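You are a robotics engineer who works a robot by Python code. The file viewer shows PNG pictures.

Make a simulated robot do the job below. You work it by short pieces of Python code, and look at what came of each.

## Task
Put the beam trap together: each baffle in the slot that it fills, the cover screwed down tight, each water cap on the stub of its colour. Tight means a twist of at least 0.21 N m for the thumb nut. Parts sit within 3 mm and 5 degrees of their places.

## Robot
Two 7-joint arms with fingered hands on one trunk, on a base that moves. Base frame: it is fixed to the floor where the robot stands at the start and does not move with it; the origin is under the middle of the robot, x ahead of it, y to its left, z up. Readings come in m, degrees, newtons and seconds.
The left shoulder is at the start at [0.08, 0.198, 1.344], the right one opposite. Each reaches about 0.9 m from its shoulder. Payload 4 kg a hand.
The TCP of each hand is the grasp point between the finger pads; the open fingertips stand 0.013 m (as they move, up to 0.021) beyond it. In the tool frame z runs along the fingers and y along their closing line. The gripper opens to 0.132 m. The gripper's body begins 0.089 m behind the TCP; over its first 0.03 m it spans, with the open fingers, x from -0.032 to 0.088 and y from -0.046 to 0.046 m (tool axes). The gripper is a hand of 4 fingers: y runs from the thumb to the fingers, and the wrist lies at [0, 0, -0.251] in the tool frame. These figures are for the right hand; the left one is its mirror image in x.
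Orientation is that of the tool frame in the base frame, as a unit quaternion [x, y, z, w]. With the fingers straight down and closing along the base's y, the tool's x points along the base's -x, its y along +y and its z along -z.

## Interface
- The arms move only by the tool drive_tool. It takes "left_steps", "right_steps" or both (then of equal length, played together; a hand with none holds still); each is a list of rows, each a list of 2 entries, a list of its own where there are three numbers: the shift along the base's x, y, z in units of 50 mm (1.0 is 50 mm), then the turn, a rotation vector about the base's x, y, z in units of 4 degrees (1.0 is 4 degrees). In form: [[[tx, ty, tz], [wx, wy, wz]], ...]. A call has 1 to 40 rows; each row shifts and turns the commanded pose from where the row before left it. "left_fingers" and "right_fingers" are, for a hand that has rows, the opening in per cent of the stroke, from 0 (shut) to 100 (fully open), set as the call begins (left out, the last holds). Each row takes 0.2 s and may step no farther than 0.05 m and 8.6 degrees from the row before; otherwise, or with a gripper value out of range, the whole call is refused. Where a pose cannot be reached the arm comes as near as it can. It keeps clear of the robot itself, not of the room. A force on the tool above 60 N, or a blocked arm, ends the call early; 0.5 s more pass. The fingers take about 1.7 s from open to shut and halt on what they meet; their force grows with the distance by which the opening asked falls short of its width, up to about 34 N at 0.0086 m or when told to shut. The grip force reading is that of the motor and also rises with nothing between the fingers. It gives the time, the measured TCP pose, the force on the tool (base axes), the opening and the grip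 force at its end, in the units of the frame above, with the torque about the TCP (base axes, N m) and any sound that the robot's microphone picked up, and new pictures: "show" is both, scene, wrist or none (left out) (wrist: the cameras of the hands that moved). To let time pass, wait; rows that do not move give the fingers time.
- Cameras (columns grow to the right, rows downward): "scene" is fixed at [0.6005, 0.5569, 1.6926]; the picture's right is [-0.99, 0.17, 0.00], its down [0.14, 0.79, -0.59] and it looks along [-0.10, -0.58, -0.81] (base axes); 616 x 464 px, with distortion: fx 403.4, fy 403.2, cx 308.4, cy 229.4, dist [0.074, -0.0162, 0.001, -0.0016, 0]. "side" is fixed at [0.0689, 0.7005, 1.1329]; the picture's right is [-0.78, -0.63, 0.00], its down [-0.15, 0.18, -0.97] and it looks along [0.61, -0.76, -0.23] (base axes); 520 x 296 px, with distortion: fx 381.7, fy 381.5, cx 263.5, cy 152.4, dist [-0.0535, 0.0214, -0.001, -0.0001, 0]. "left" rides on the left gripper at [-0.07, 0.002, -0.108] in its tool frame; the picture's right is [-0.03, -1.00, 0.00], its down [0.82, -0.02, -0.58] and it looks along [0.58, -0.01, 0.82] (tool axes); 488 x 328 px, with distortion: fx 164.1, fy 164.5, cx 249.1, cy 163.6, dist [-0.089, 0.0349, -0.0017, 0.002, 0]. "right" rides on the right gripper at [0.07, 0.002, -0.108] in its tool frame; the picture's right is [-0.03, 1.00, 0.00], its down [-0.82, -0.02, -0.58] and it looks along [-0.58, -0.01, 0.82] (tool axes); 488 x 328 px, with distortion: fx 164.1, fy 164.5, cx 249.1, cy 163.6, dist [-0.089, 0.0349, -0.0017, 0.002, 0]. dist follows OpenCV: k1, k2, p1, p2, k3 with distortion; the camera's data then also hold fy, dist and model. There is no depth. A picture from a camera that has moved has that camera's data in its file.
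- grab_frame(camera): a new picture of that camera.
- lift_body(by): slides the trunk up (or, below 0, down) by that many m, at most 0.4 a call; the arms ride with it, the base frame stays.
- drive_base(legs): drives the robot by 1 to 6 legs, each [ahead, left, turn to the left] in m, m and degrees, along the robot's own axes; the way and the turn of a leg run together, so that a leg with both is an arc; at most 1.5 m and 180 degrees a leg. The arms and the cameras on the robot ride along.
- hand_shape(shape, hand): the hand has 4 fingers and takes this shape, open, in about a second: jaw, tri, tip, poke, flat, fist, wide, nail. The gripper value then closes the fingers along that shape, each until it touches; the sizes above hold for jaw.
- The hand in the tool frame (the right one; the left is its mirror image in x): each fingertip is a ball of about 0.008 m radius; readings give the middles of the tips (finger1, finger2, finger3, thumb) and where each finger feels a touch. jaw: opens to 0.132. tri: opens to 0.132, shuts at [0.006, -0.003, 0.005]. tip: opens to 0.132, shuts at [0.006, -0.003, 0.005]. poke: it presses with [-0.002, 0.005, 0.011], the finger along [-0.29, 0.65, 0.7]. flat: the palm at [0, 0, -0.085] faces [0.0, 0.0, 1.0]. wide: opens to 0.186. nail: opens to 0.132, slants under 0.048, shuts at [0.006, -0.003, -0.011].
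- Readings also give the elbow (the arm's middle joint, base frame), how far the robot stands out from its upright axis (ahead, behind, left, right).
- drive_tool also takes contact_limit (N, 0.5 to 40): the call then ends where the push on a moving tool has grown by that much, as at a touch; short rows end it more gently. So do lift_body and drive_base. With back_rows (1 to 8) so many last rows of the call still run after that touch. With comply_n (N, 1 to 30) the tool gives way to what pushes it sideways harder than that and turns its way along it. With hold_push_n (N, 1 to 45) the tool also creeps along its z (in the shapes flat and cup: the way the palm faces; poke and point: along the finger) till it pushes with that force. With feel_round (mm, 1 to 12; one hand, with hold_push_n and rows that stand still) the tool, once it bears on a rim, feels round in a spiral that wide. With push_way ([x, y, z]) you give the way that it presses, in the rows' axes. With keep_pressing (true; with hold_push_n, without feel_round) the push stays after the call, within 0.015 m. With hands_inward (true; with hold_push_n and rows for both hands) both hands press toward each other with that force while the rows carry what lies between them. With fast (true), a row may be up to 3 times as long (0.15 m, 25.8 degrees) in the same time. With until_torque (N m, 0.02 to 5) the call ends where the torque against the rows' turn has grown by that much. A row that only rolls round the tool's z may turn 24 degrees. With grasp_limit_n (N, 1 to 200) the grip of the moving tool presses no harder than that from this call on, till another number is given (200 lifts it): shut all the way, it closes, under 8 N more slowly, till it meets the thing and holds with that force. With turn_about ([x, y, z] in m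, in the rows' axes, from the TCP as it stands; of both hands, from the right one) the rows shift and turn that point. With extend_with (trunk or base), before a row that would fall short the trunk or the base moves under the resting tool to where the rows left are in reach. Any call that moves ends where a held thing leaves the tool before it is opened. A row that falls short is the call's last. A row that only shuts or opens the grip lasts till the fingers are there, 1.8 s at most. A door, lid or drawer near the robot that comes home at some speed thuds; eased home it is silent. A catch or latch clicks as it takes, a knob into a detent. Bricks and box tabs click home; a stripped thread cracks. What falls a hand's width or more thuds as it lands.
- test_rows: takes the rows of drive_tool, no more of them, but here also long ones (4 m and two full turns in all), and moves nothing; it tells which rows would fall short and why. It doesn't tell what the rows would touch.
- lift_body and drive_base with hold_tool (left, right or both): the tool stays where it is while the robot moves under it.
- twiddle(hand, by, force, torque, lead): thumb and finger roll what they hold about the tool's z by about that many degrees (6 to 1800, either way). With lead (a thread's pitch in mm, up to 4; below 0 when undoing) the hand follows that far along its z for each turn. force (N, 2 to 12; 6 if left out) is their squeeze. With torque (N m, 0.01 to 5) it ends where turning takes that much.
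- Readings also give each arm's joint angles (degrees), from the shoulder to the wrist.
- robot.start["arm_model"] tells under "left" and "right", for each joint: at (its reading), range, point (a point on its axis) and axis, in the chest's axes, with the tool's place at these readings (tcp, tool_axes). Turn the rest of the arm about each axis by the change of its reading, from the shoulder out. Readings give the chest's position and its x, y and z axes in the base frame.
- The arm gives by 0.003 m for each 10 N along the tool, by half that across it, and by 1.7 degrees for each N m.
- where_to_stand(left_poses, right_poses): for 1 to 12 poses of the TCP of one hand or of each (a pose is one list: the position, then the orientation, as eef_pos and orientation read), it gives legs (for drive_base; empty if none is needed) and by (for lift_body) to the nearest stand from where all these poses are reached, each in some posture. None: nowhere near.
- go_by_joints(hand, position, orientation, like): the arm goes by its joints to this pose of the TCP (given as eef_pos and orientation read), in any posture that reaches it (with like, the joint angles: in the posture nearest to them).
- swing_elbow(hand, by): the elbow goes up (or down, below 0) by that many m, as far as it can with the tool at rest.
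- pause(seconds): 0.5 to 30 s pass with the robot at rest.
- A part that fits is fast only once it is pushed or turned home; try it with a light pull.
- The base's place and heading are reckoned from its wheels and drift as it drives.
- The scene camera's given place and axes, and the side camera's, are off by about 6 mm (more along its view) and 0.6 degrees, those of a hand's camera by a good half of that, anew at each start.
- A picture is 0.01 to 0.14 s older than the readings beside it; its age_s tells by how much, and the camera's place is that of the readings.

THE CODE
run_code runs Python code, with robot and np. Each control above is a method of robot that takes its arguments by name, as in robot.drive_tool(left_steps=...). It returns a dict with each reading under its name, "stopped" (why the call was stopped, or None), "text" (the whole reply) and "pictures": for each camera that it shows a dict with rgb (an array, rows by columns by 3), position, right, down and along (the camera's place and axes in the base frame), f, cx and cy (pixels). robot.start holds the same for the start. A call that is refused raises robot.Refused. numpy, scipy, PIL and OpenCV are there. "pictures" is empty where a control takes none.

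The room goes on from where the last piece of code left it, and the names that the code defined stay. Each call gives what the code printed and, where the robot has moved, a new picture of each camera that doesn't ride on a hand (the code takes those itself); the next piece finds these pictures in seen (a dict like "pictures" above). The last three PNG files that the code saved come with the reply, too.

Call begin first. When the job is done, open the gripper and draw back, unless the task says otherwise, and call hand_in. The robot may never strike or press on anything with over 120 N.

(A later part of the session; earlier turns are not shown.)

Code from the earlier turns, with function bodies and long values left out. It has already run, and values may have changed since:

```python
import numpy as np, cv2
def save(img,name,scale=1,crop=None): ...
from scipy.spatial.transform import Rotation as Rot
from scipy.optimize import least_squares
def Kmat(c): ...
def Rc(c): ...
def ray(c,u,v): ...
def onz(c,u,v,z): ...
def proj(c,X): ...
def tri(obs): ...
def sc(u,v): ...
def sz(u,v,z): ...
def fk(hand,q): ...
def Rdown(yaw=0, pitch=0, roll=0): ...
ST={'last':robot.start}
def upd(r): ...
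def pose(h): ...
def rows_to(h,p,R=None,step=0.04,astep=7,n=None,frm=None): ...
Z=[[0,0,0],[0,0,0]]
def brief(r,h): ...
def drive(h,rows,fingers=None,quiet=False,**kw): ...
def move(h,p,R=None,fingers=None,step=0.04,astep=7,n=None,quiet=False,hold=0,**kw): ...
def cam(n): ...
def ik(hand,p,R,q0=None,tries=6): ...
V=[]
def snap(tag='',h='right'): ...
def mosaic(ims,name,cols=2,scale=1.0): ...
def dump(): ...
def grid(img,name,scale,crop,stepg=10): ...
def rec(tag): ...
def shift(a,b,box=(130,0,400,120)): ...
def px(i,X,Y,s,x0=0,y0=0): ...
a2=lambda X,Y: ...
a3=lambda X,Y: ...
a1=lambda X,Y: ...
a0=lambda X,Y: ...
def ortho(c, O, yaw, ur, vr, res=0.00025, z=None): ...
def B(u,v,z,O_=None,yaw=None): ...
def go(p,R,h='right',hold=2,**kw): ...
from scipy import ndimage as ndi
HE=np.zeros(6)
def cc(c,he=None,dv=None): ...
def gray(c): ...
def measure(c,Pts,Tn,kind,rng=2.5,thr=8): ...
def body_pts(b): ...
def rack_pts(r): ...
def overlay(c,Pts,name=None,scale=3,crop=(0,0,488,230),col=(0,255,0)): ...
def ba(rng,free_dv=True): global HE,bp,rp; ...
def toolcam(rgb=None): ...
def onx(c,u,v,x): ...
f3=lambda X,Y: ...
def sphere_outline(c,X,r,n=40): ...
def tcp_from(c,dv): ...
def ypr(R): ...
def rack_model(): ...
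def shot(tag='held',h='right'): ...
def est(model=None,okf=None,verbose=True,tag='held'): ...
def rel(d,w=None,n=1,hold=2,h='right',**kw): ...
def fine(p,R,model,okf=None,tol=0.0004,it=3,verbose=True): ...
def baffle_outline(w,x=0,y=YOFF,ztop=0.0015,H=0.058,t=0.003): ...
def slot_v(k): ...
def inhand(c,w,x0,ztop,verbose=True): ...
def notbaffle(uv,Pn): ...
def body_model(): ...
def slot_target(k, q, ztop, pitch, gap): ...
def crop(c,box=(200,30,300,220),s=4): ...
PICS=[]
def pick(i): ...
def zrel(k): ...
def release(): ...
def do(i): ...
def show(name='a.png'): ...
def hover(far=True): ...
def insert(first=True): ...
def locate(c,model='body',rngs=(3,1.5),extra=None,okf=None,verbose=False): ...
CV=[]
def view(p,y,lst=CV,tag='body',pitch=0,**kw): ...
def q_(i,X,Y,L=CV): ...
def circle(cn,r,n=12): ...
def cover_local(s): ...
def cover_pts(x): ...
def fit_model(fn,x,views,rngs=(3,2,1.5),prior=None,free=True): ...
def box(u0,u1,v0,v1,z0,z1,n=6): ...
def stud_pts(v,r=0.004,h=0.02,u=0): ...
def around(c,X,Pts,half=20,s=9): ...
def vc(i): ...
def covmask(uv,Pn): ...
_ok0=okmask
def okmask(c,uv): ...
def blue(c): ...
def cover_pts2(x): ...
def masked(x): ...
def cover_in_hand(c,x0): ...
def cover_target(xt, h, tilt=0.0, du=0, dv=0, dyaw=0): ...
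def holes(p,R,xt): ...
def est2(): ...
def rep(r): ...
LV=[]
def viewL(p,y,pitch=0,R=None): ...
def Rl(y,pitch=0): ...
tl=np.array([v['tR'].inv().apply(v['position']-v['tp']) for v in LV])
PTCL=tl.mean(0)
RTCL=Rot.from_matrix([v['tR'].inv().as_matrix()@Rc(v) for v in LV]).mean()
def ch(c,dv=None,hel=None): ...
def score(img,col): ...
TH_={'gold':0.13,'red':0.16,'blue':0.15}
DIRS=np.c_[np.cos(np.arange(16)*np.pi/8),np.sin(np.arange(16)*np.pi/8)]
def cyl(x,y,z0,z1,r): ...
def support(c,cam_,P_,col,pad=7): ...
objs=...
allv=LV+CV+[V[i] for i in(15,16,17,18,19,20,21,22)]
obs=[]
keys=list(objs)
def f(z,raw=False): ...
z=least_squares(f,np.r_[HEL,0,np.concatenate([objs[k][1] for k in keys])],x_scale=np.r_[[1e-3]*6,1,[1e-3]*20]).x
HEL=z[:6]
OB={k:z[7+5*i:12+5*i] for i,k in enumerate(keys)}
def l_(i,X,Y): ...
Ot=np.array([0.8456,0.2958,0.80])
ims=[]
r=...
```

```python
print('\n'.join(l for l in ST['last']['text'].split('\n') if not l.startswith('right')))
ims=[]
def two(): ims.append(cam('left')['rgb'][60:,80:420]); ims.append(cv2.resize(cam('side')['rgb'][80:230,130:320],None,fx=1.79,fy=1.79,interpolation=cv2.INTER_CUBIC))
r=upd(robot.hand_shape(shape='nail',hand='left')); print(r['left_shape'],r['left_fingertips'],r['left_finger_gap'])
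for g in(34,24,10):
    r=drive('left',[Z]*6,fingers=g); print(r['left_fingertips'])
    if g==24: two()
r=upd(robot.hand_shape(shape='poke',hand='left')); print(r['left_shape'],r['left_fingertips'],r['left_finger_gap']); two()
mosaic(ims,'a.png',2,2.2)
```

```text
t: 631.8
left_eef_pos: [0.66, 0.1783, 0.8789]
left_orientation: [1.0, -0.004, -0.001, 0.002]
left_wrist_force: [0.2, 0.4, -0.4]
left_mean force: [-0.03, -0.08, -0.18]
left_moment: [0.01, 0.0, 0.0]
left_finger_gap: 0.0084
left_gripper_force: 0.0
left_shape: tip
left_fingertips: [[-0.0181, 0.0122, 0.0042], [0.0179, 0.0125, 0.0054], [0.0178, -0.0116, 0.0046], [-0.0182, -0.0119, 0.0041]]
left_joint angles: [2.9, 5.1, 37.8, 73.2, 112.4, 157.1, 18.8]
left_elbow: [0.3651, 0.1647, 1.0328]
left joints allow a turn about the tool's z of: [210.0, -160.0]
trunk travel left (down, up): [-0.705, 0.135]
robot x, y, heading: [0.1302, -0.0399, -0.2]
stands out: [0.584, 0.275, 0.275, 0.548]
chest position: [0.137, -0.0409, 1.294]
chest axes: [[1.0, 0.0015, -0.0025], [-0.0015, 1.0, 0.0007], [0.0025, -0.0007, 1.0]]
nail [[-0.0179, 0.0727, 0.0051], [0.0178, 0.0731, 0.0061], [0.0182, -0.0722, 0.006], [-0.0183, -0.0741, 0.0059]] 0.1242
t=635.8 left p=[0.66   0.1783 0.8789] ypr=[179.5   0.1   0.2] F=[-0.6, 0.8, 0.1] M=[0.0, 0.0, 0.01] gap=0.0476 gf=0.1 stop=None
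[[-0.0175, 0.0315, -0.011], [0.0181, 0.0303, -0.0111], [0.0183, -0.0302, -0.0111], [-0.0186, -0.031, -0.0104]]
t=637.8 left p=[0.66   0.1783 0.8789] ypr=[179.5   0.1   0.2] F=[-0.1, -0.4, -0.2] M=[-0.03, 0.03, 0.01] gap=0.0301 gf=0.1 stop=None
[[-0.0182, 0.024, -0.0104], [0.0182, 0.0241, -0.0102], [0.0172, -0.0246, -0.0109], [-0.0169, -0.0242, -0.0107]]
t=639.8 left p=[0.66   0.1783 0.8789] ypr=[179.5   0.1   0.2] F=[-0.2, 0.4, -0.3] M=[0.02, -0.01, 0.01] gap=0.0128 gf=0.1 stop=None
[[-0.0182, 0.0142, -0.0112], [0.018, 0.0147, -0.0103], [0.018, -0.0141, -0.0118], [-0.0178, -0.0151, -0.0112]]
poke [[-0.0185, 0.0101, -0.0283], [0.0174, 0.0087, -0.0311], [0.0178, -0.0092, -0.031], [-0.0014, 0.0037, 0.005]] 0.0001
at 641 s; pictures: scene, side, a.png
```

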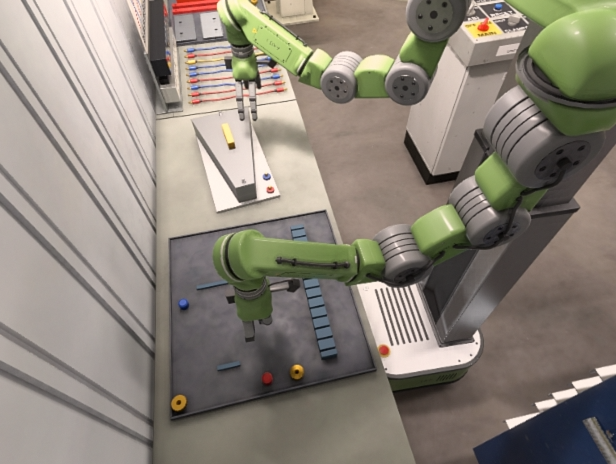

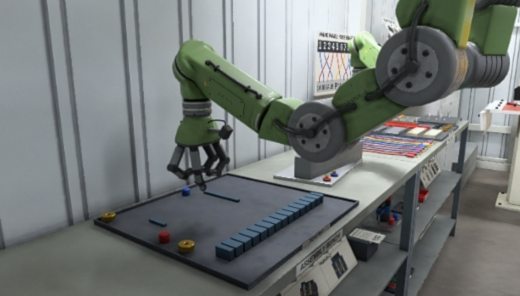

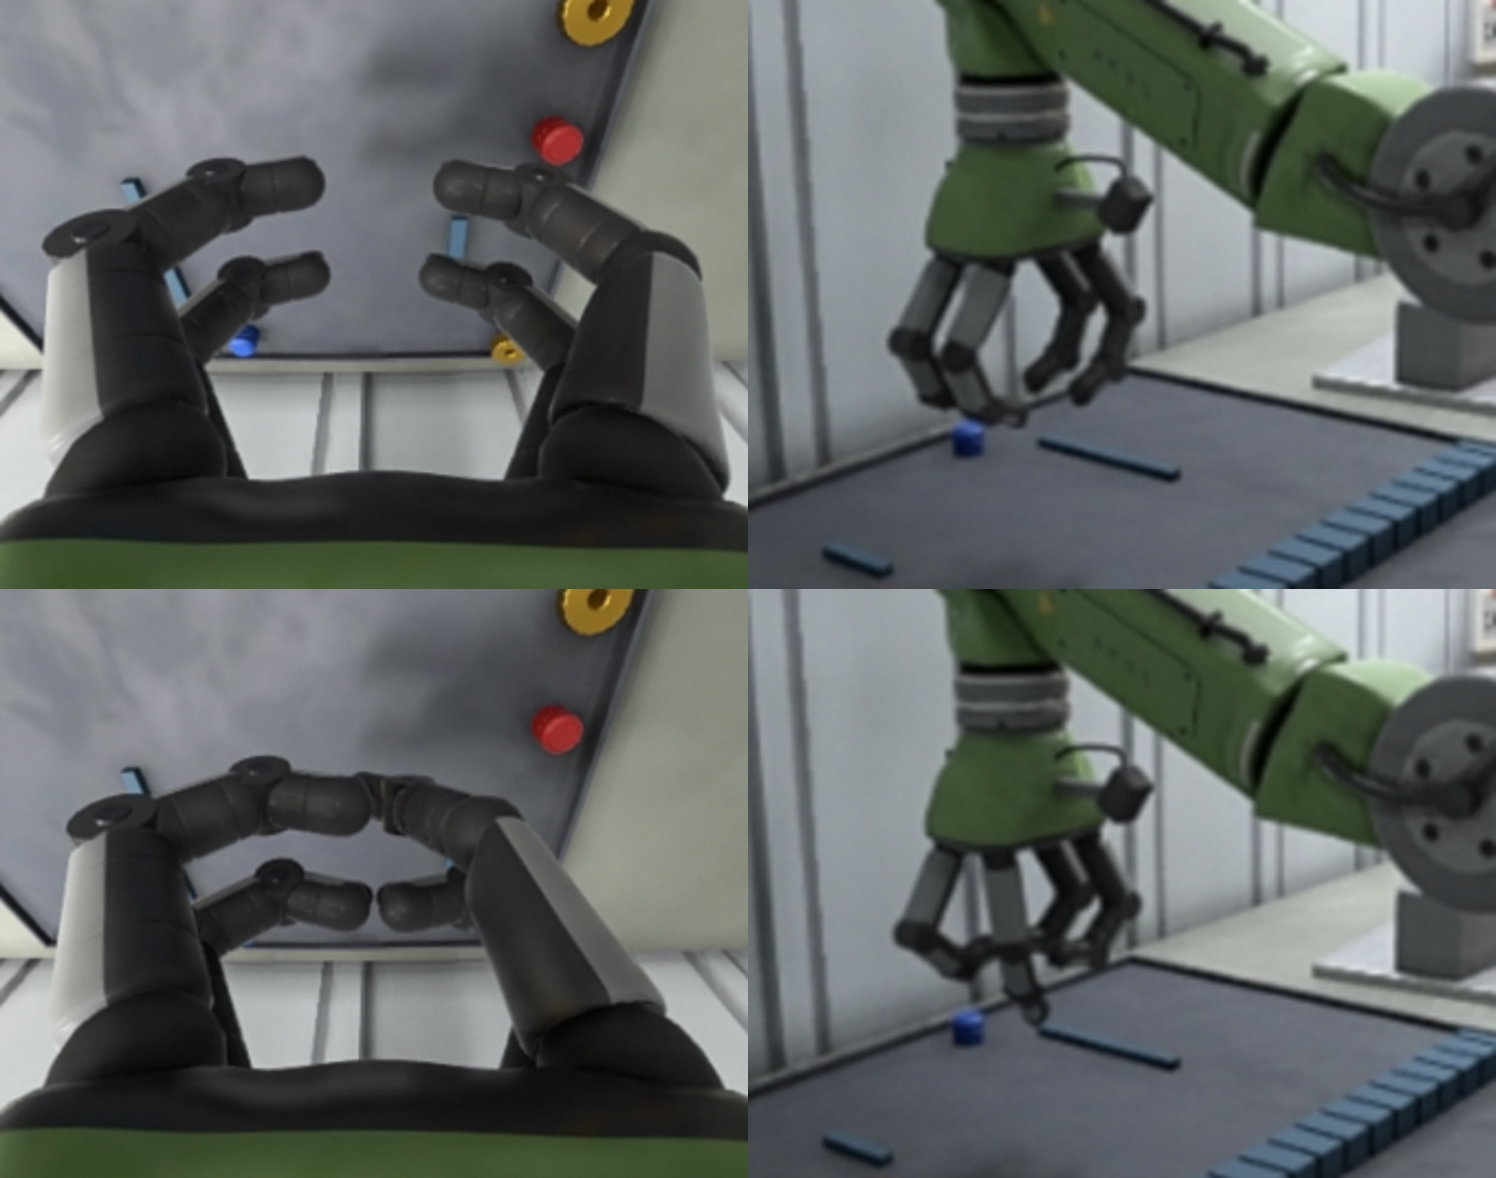

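```python
tipP=np.array([-0.0014,0.0037,0.005])
Rp=Rl(15,22)
N2=np.array([0.8448,0.2950,0.801])
def pokepose(ball): return np.array(ball)-Rp.apply(tipP)
go(pokepose([0.80,0.28,0.87]),Rp,h='left',hold=0)
go(pokepose(N2+[0,0,0.008+0.015]),Rp,h='left',hold=3,step=0.02,contact_limit=5)
c=shot('body','left'); print(ST['last']['left_joint angles'],ST['last']['chest position'])
a=overlay(ch(c),np.vstack([cyl(N2[0],N2[1],0.789,0.801,0.0158)[::4],sphere_outline(ch(c),c['tp']+c['tR'].apply(tipP),0.008,12)]),None,4,(150,50,350,220))
mosaic([a,cv2.resize(cam('side')['rgb'][130:240,50:180],None,fx=6,fy=6,interpolation=cv2.INTER_CUBIC)],'a.png')
```

```text
t=643.5 left p=[0.7967 0.2849 0.8747] ypr=[-164.8  -22.     0.2] F=[-0.1, 0.1, -0.1] M=[-0.01, 0.04, -0.05] gap=0.0001 gf=0.0 stop=None
t=647.0 left p=[0.8425 0.2972 0.8296] ypr=[-164.8  -22.     0.2] F=[-0.6, -0.3, 0.5] M=[-0.03, -0.01, 0.02] gap=0.0001 gf=0.0 stop=None
[12.2, 38.2, 3.0, 57.4, 152.0, 91.2, 65.9] [0.137, -0.04, 1.2885]
at 647 s; pictures: scene, side, a.png
```

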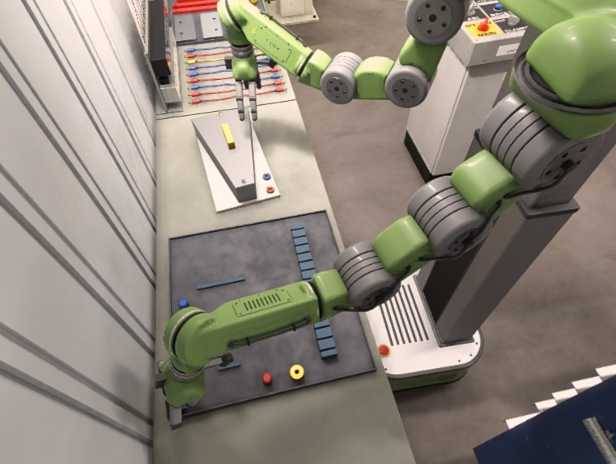

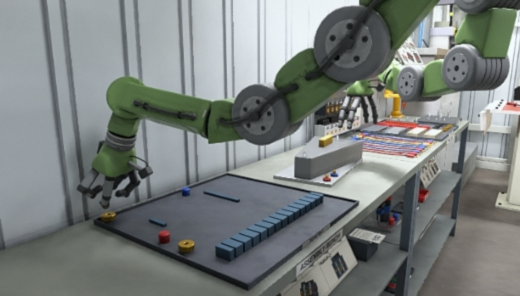

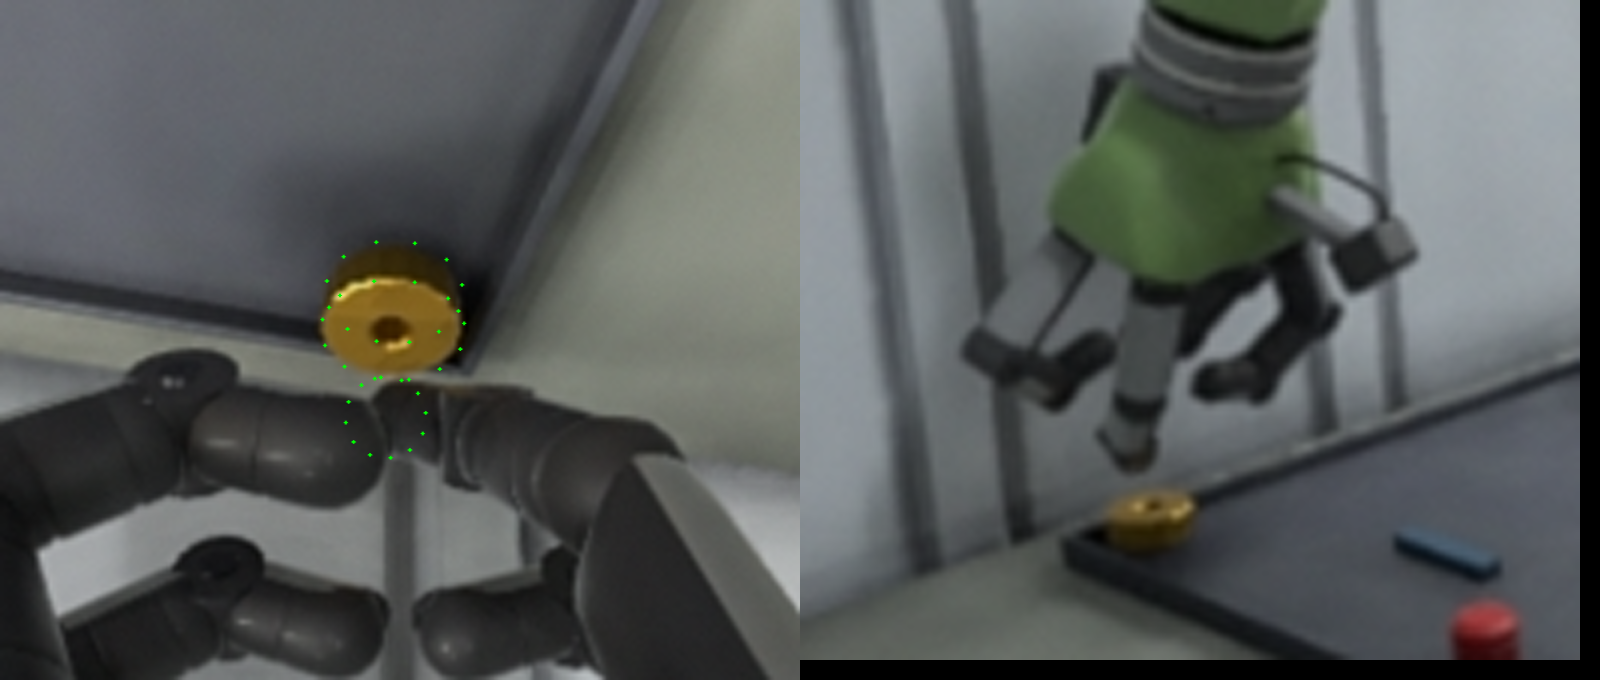

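```python
r=rel([0,0,-0.011],n=3,hold=3,h='left',contact_limit=2.5)
for j in range(10):
    r=rel([0,0,-0.001],hold=3,h='left',quiet=True); print(r['left_eef_pos'],r['left_mean force'],r.get('left_touch'))
    if r['left_mean force'][2]>2: break
dirn=np.array([-0.955,-0.297,0])
r=rel(dirn*0.025,n=8,hold=3,h='left',contact_limit=8); print(r.get('left_mean force'),r.get('left_touch'))
c=shot('body','left')
mosaic([crop(ch(c),(150,50,350,220)),cv2.resize(cam('side')['rgb'][130:240,50:180],None,fx=6,fy=6,interpolation=cv2.INTER_CUBIC)],'a.png')
```

```text
t=648.4 left p=[0.8451 0.2988 0.8185] ypr=[-164.8  -22.     0.2] F=[-0.4, -0.3, 0.5] M=[-0.02, -0.03, -0.02] gap=0.0001 gf=0.0 stop=None
[0.8433, 0.2969, 0.817] [0.03, 0.07, -0.25] None
[0.844, 0.298, 0.8161] [-0.42, -0.22, 0.01] None
[0.8454, 0.2971, 0.815] [-0.36, -0.31, 0.44] [None, None, None, [0.0001, 0.0, 0.0155]]
[0.8443, 0.2976, 0.814] [-0.79, 0.01, 1.43] [None, None, None, [0.0011, 0.0015, 0.0146]]
[0.8443, 0.2974, 0.8128] [-0.68, 0.16, 2.91] [None, None, None, [0.0013, -0.0001, 0.0145]]
t=655.4 left p=[0.8197 0.2906 0.8156] ypr=[-164.8  -22.     0.2] F=[0.6, 1.1, 2.9] M=[0.04, 0.02, 0.0] gap=0.0001 gf=0.0 stop=None
[0.4, 0.9, 2.79] [None, None, None, [-0.003, -0.0045, 0.012]]
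at 655 s; pictures: scene, side, a.png
```

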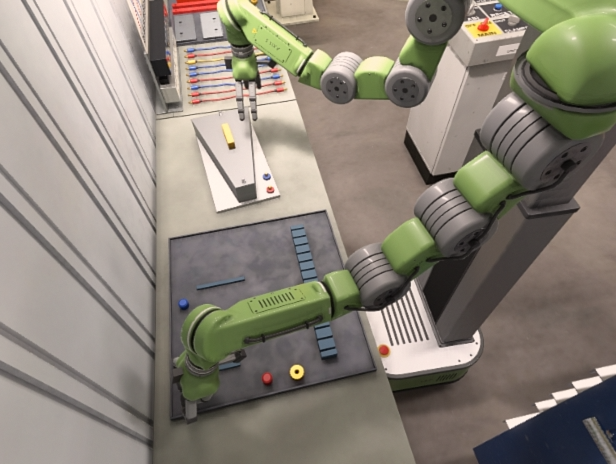

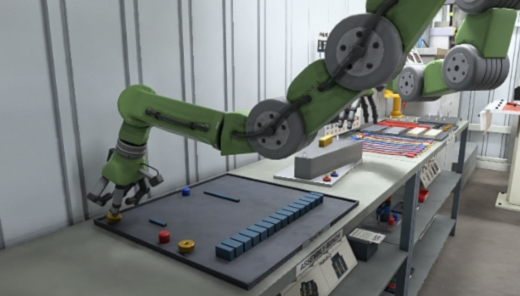

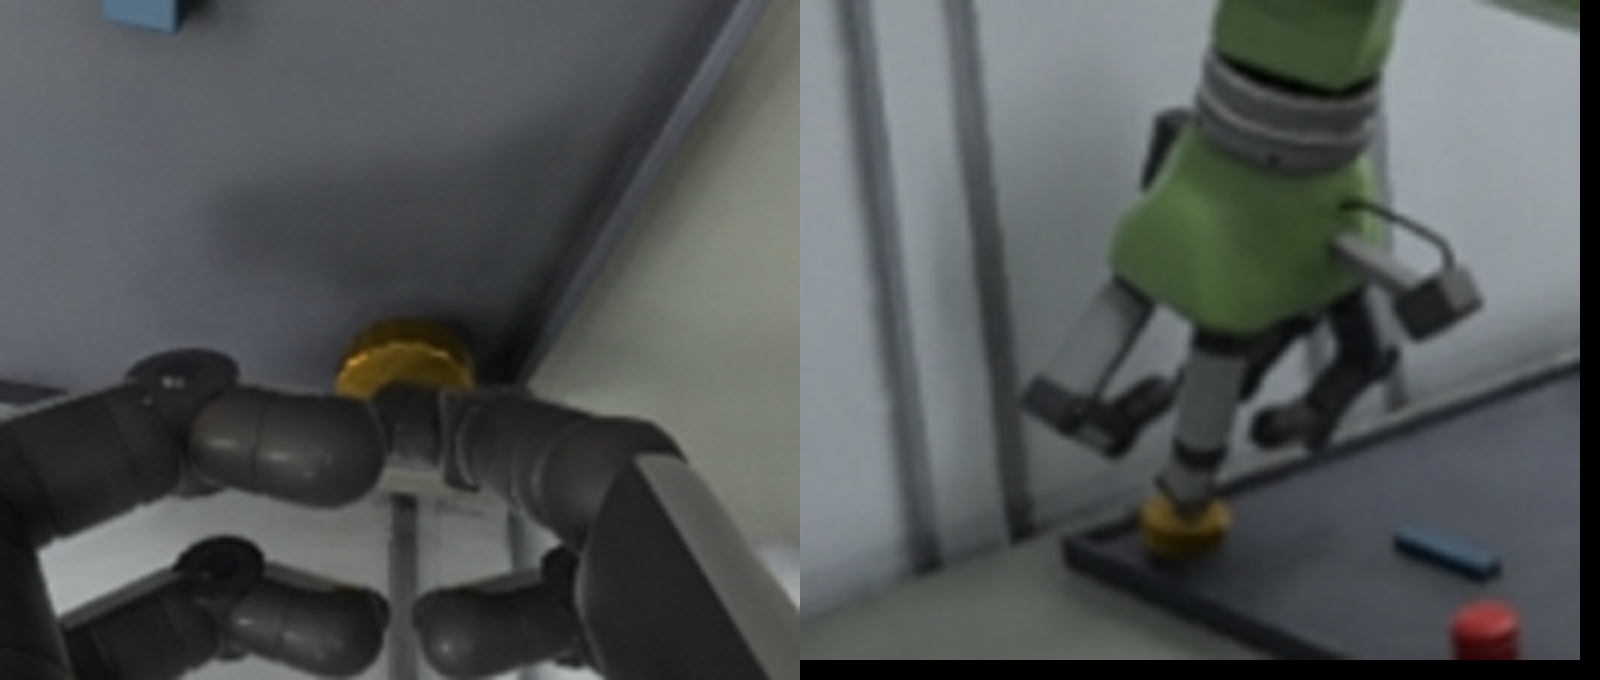

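```python
print('bar',onz(*l_(5,306,76),0.794),onz(*l_(5,309,164),0.794),'long bar',onz(*l_(7,297,50),0.794),onz(*l_(7,332,238),0.794))
p,R=pose('left'); tgt=np.array([0.787,0.250])
d=np.r_[tgt-(p+R.apply(tipP))[:2]-[0.001,0.001],0]; print(d)
r=rel(d,n=16,hold=3,h='left',contact_limit=8); print(r.get('left_mean force'),r.get('left_touch'))
r=rel([0,0,0.05],n=4,hold=0,h='left')
r=upd(robot.hand_shape(shape='jaw',hand='left'))
c=viewL([0.775,0.25,0.86],3); grid(c['rgb'],'a.png',3,(60,0,440,240))
```

```text
bar [0.7173 0.2348 0.794 ] [0.7656 0.2378 0.794 ] long bar [0.6938 0.0228 0.794 ] [0.8097 0.0291 0.794 ]
[-0.0352 -0.0382  0.    ]
t=659.4 left p=[0.7855 0.2528 0.8123] ypr=[-164.8  -22.     0.2] F=[-0.4, -0.6, -0.2] M=[-0.01, -0.02, 0.03] gap=0.0001 gf=0.0 stop=None
[-0.13, -0.06, 0.15] None
t=660.6 left p=[0.7858 0.2516 0.8632] ypr=[-164.9  -22.     0.1] F=[-1.2, 0.0, -0.4] M=[0.03, 0.03, -0.01] gap=0.0001 gf=0.0 stop=None
at 663 s; pictures: scene, side, a.png
```

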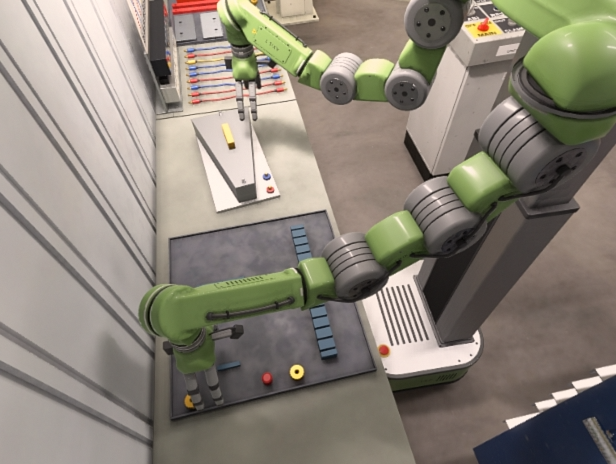

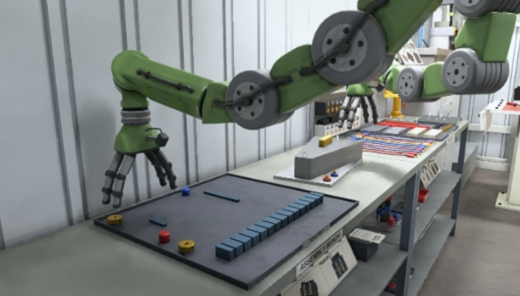

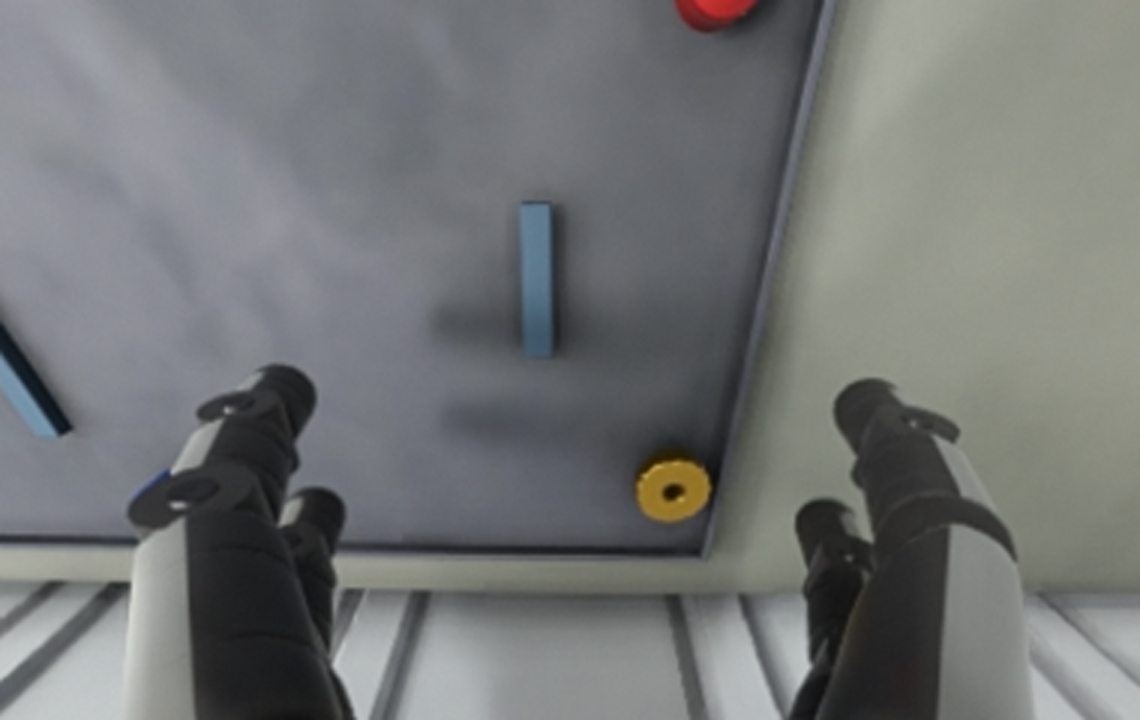

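```python
NZ0,NZ1,NR=0.789,0.801,0.0158
def find(c,xy,col='gold',z0=NZ0,z1=NZ1,r=NR,dv=None,pad=14):
    cam_=ch(c,dv); xy=np.array(xy[:2],float)
    for it in range(2):
        s=support(c,cam_,cyl(*xy,z0,z1,r),col,pad if it==0 else 6)
        if s is None: return None
        f=lambda q:(proj(cam_,cyl(q[0],q[1],z0,z1,r))@DIRS.T).max(0)+q[2]-s
        q=least_squares(f,np.r_[xy,0],x_scale=[1e-3,1e-3,1],loss='soft_l1',f_scale=.4).x; xy=q[:2]
    print(' found',np.round(xy,4),'res',np.round(np.abs(f(q)).mean(),2),'grow',round(q[2],2)); return xy
n2=find(LV[-1],[0.822,0.293])
Rp=Rl(45,20); e=np.array([np.cos(np.pi/4),np.sin(np.pi/4),0]); pair=np.array([-0.018,0,0.005])
pc=np.r_[n2,0]+e*0.027
go(pc+[0,0,0.85]-Rp.apply(pair),Rp,h='left',fingers=6,hold=4)
go(pc+[0,0,0.812]-Rp.apply(pair),Rp,h='left',hold=3,step=0.01,contact_limit=4)
for j in range(14):
    r=rel([0,0,-0.001],hold=3,h='left',quiet=True); p,R=pose('left'); zb_=(p+R.apply(pair))[2]
    if r['left_mean force'][2]>0.8 or r.get('left_touch') or zb_<0.7995: break
print(zb_,r['left_mean force'],r.get('left_touch'))
c=shot('body','left')
mosaic([crop(ch(c),(150,50,350,220)),cv2.resize(cam('side')['rgb'][130:240,50:180],None,fx=6,fy=6,interpolation=cv2.INTER_CUBIC)],'a.png')
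```

```text
found [0.8183 0.2959] res 0.36 grow -0.5
t=666.0 left p=[0.8473 0.3255 0.862 ] ypr=[-134.7  -20.     0.3] F=[-0.5, -0.2, 0.7] M=[0.02, -0.01, 0.01] gap=0.0106 gf=0.0 stop=None
t=668.3 left p=[0.847  0.3259 0.8216] ypr=[-134.7  -20.4   -0.1] F=[0.2, -0.1, -0.1] M=[-0.02, 0.0, 0.01] gap=0.0076 gf=0.1 stop=None
0.8000289223209087 [-0.44, 0.23, 0.21] [None, None, None, [-0.0226, -0.0086, 0.0092]]
at 680 s; pictures: scene, side, a.png
```

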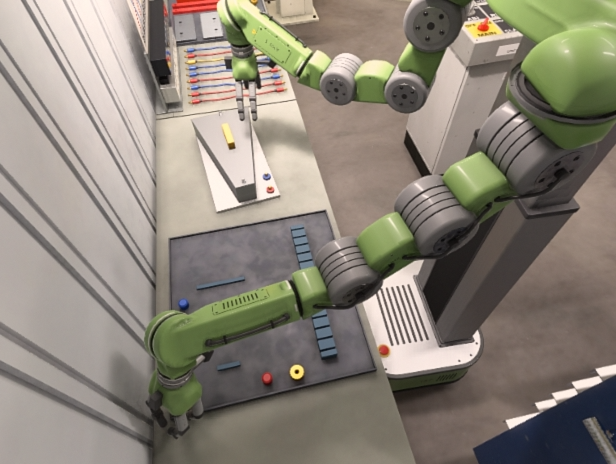

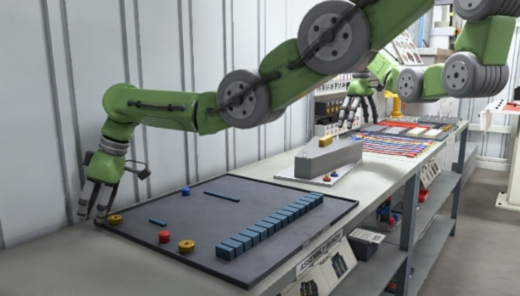

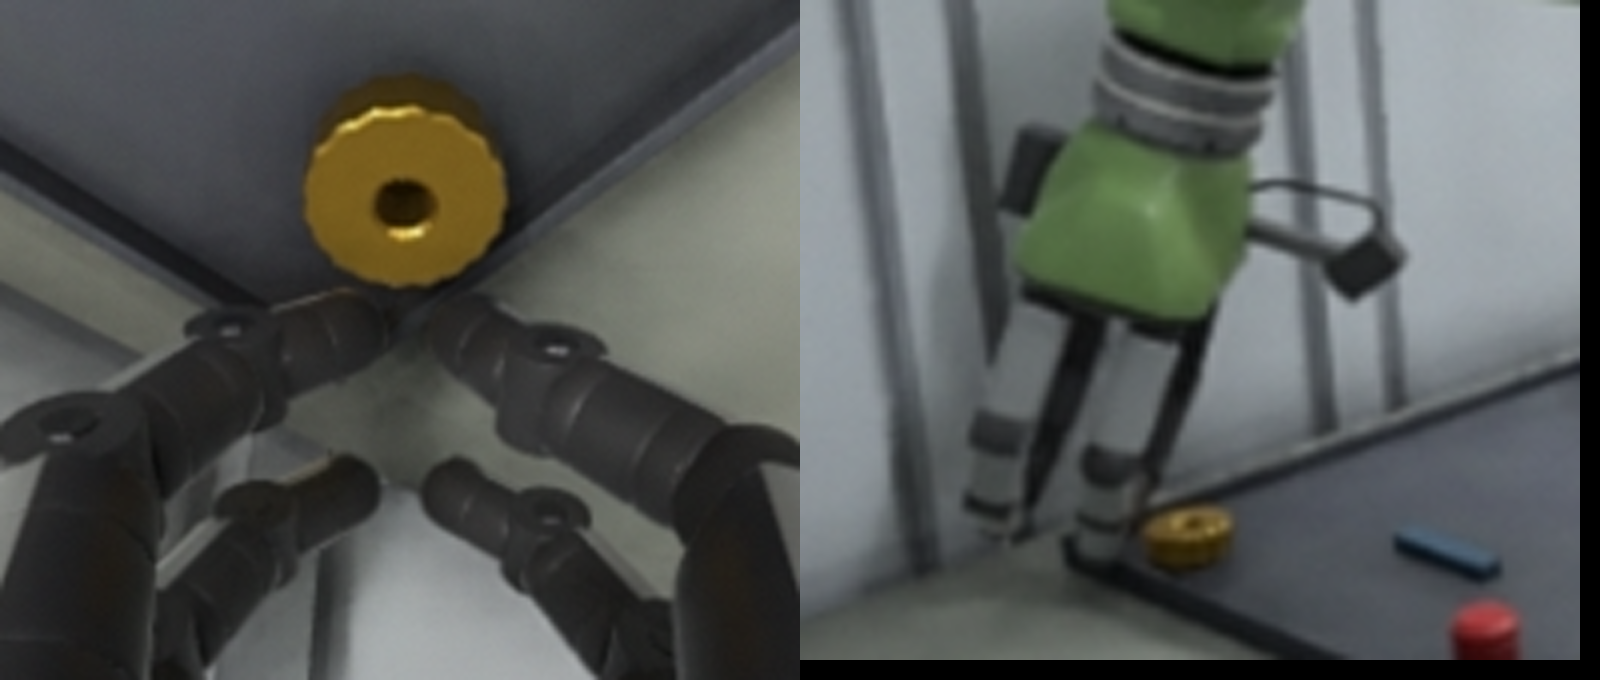

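```python
r=rel([0,0,0.0035],hold=2,h='left',quiet=True)
r=rel(-e*0.022,n=8,hold=2,h='left',contact_limit=4); print(r.get('left_mean force'),r.get('left_touch'))
im1=crop(ch(shot('body','left')),(150,50,350,220))
if not r['stopped']:
    r=rel(-e*0.006+[0,0,-0.003],n=3,hold=0,h='left',contact_limit=4,quiet=True)
    r=rel(-e*0.024,n=8,hold=2,h='left',contact_limit=4); print(r.get('left_mean force'),r.get('left_touch'))
im2=crop(ch(shot('body','left')),(150,50,350,220)); mosaic([im1,im2],'a.png')
```

```text
t=682.4 left p=[0.8337 0.3117 0.8133] ypr=[-134.7  -20.5   -0.1] F=[0.0, 0.2, 0.0] M=[0.02, -0.04, 0.0] gap=0.0078 gf=0.0 stop=None
[0.62, 0.38, 0.0] None
t=685.7 left p=[0.8115 0.2901 0.8113] ypr=[-134.7  -20.4   -0.1] F=[0.5, 0.1, -0.3] M=[-0.03, 0.03, -0.01] gap=0.0078 gf=0.0 stop=None
[0.17, -0.15, 0.09] None
at 686 s; pictures: scene, side, a.png
```

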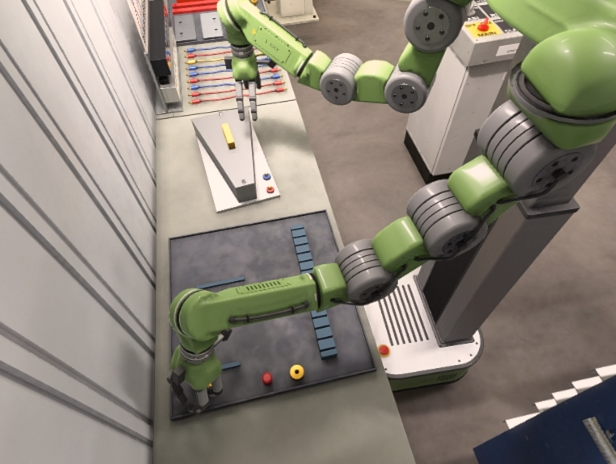

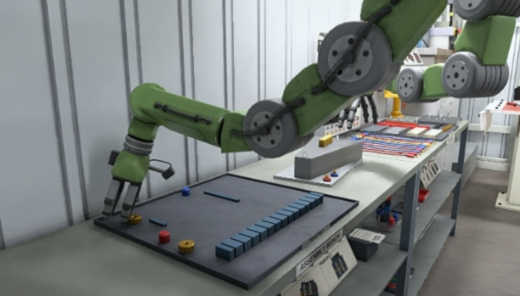

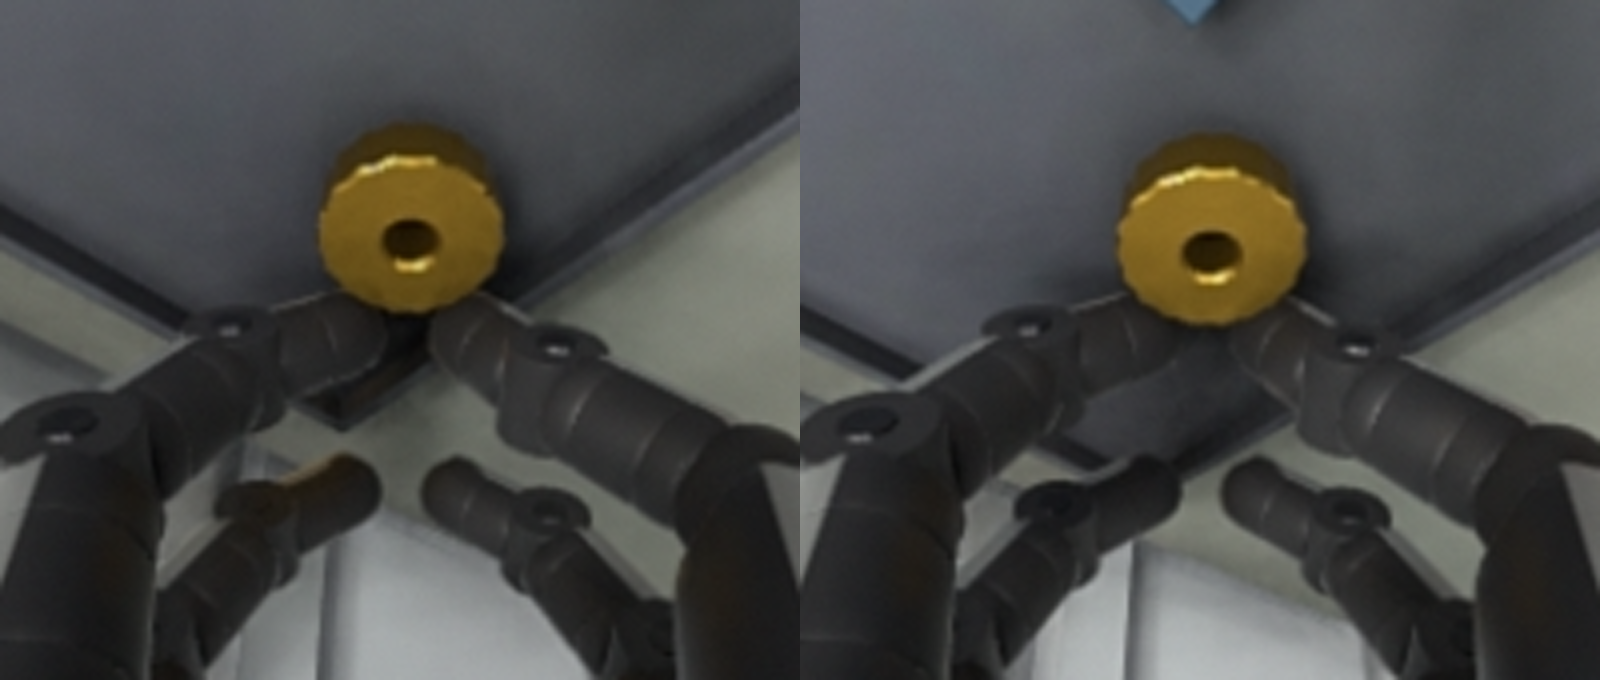

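```python
rel(e*0.005+[0,0,0.003],hold=0,h='left',quiet=True); rel([0,0,0.035],n=2,hold=0,h='left',quiet=True)
def okm(c,uv): return True
Rn=Rl(45)
go([0.787,0.264,0.845],Rn,h='left',fingers=45,hold=5)
def estL(tag='free'):
    c=shot(tag,'left'); c0=cc(c,np.zeros(6)); R=Rot.from_matrix(Rc(c0))*RTCL.inv(); c['p']=0.7*(c0['position']-R.apply(PTCL))+0.3*c['tp']; c['R']=R; return c
c=estL(); n2=find(c,[0.787,0.264]); im1=overlay(ch(c),cyl(*n2,NZ0,NZ1,NR)[::4],None,4,(150,50,350,220))
d=np.r_[n2,0.812]-c['p']; r=rel(d,n=4,hold=4,h='left',fingers=24,contact_limit=4)
c=estL(); n2=find(c,n2); im2=overlay(ch(c),cyl(*n2,NZ0,NZ1,NR)[::4],None,4,(150,50,350,220)); print(c['p'])
mosaic([im1,im2],'a.png')
```

```text
t=688.9 left p=[0.7877 0.2633 0.8456] ypr=[-135.2    0.2   -0.2] F=[0.3, -0.2, -0.4] M=[-0.03, 0.0, -0.02] gap=0.0588 gf=0.0 stop=None
 found [0.7863 0.2653] res 0.26 grow -0.68
t=691.2 left p=[0.7877 0.2665 0.8113] ypr=[-135.2    0.2   -0.2] F=[-0.1, -0.2, 0.0] M=[-0.01, -0.02, -0.01] gap=0.0312 gf=0.0 stop=None
 found [0.7868 0.2656] res 0.23 grow -0.63
[0.7873 0.2654 0.8121]
at 691 s; pictures: scene, side, a.png
```

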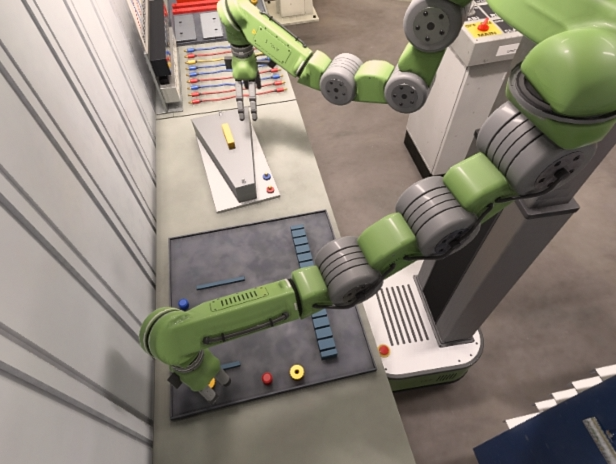

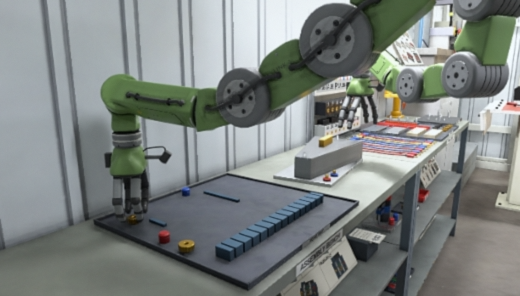

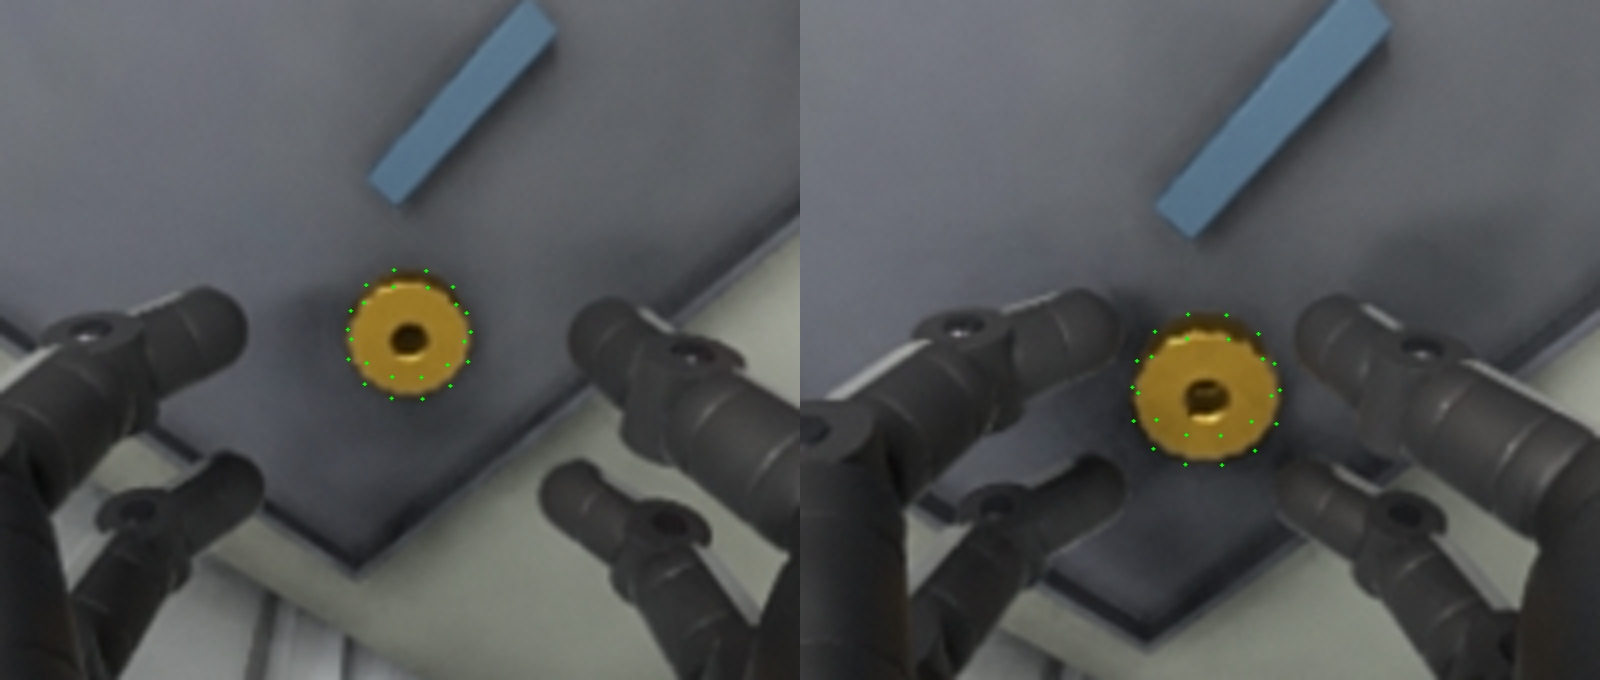

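```python
NR=0.015
r=rel([-0.0005,0,-0.007],n=3,hold=2,h='left',contact_limit=3,quiet=True)
for j in range(10):
    r=rel([0,0,-0.001],hold=3,h='left',quiet=True); c=estL(); print(c['p'],r['left_mean force'],r.get('left_touch'))
    if r['left_mean force'][2]>1: break
ZF_L=c['p'][2]
r=rel([0,0,0.0015],hold=2,h='left',quiet=True)
r=drive('left',[Z]*6,fingers=0,grasp_limit_n=12); print(r.get('left_touch'),r['left_fingertips'],r['left_mean force'])
im1=crop(ch(estL()),(180,80,320,220),5)
r=rel([0,0,0.024],n=4,hold=3,h='left'); print(r.get('left_touch'),r['left_mean force'])
im2=crop(ch(estL()),(180,80,320,220),5); mosaic([im1,im2],'a.png')
```

```text
[0.787  0.2654 0.8056] [-0.23, -0.27, -0.05] None
[0.7862 0.2655 0.8048] [0.2, -0.03, 0.1] None
[0.7868 0.2656 0.8032] [0.06, 0.13, 0.0] None
[0.7862 0.2658 0.8032] [-0.15, 0.27, 0.22] None
[0.7861 0.2656 0.8016] [-0.02, -0.49, -0.22] None
[0.7856 0.2658 0.8001] [0.06, -0.66, -0.05] None
[0.7858 0.2651 0.7989] [-0.23, 0.17, 0.66] [None, None, [0.0197, -0.0229, 0.0156], None]
[0.7856 0.2652 0.7987] [0.22, 0.03, 1.75] [[-0.017, 0.0221, 0.014], [0.0189, 0.0233, 0.0141], [0.0188, -0.023, 0.0141], None]
t=702.5 left p=[0.786  0.2664 0.7997] ypr=[-135.2    0.2   -0.2] F=[-1.1, 0.4, -0.8] M=[0.02, 0.02, -0.04] gap=0.0031 gf=12.4 stop=None
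[[-0.0141, 0.0072, 0.0045], [0.0148, 0.004, 0.0036], [0.0154, -0.0034, 0.0036], [-0.0151, -0.0023, 0.0047]] [[-0.0176, 0.0086, 0.0036], [0.018, 0.0064, 0.0044], [0.0185, -0.0063, 0.0041], [-0.0201, -0.0064, 0.0037]] [0.13, -0.04, 1.09]
t=704.0 left p=[0.7868 0.267  0.8229] ypr=[-135.2    0.2   -0.2] F=[-0.9, -0.1, -0.7] M=[-0.03, 0.0, -0.02] gap=0.0031 gf=11.7 stop=None
[[-0.0138, 0.0073, 0.0039], [0.0152, 0.0046, 0.0041], [0.0147, -0.0031, 0.0042], [-0.0147, -0.0032, 0.0049]] [-0.19, 0.14, -0.65]
at 704 s; pictures: scene, side, a.png
```

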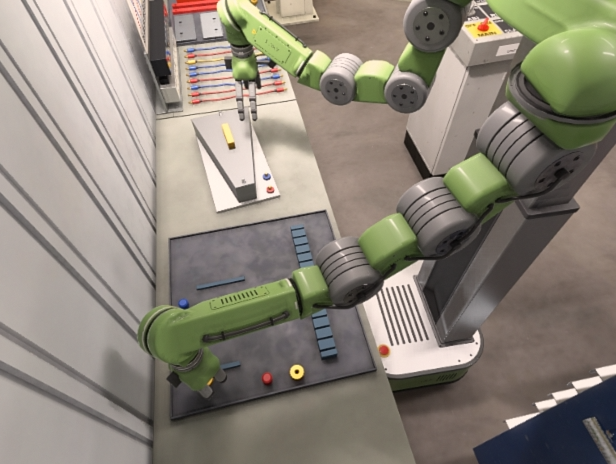

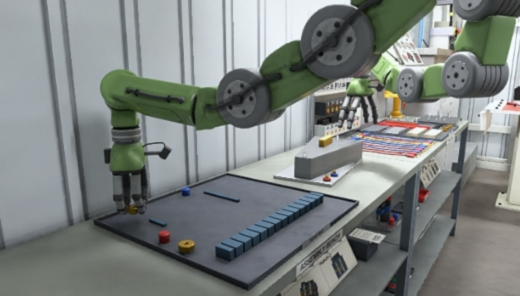

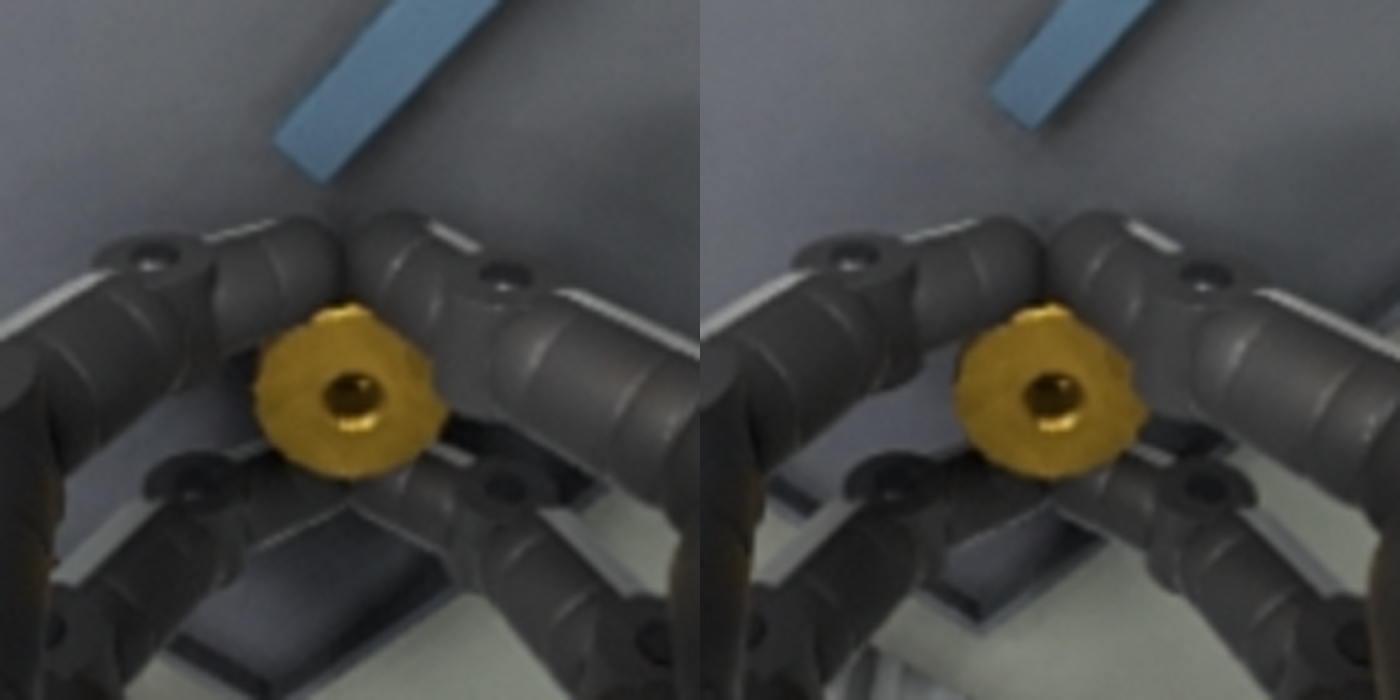

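```python
def put_left(xy,R,z_grip,open_=24,off=np.zeros(3)):
    p,_=pose('left'); r=go([p[0],p[1],0.86],pose('left')[1],h='left',hold=0,quiet=True)
    t=np.r_[xy,0]-R.apply(off)*[1,1,0]
    r=go([t[0],t[1],0.86],R,h='left',hold=0,quiet=True)
    if r['stopped']: brief(r,'left'); raise RuntimeError('lost')
    r=go([t[0],t[1],z_grip+0.004],R,h='left',hold=3,step=0.012,contact_limit=4,quiet=True); f0=r['left_mean force'][2]
    for j in range(8):
        r=rel([0,0,-0.001],hold=3,h='left',quiet=True)
        if r['left_mean force'][2]>0.6: break
    print(' down at',r['left_eef_pos'],f0,r['left_mean force'])
    r=drive('left',[Z]*4,fingers=open_,quiet=True); r=rel([0,0,0.06],n=5,hold=3,h='left',quiet=True)
    return estL()
c=put_left([0.72,-0.06],Rl(0),0.7997); print(find(c,[0.72,-0.06]))
def pick_nut_left(xy,R):
    go([xy[0],xy[1],0.86],R,h='left',fingers=40,hold=0,quiet=True)
    go([xy[0],xy[1],0.825],R,h='left',hold=4,quiet=True)
    c=estL(); n=find(c,xy)
    r=rel(np.r_[n,0.812]-c['p'],n=2,hold=3,h='left',fingers=22,contact_limit=4,quiet=True)
    c=estL(); n=find(c,n)
    r=rel(np.r_[n,0.8003]-c['p'],n=4,hold=3,h='left',contact_limit=3); print(r.get('left_touch'))
    if r['stopped']: raise RuntimeError('touch')
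    r=drive('left',[Z]*6,fingers=0,grasp_limit_n=12); zg=estL()['p'][2]
    r=rel([0,0,0.024],n=4,hold=3,h='left',quiet=True); print(r.get('left_touch'),r['left_mean force'])
    PICS.append(crop(ch(estL()),(180,80,320,220),5)); return zg
print('side rim at y', 0.3213-0.003-(0.8614-0.597)*0.0524)
show()
```

```text
down at [0.7207, -0.0582, 0.7977] -0.46 [-0.05, 1.35, 2.81]
 found [ 0.7221 -0.0579] res 0.53 grow -0.56
[ 0.7221 -0.0579]
side rim at y 0.30444543999999996
at 721 s; pictures: scene, side
```

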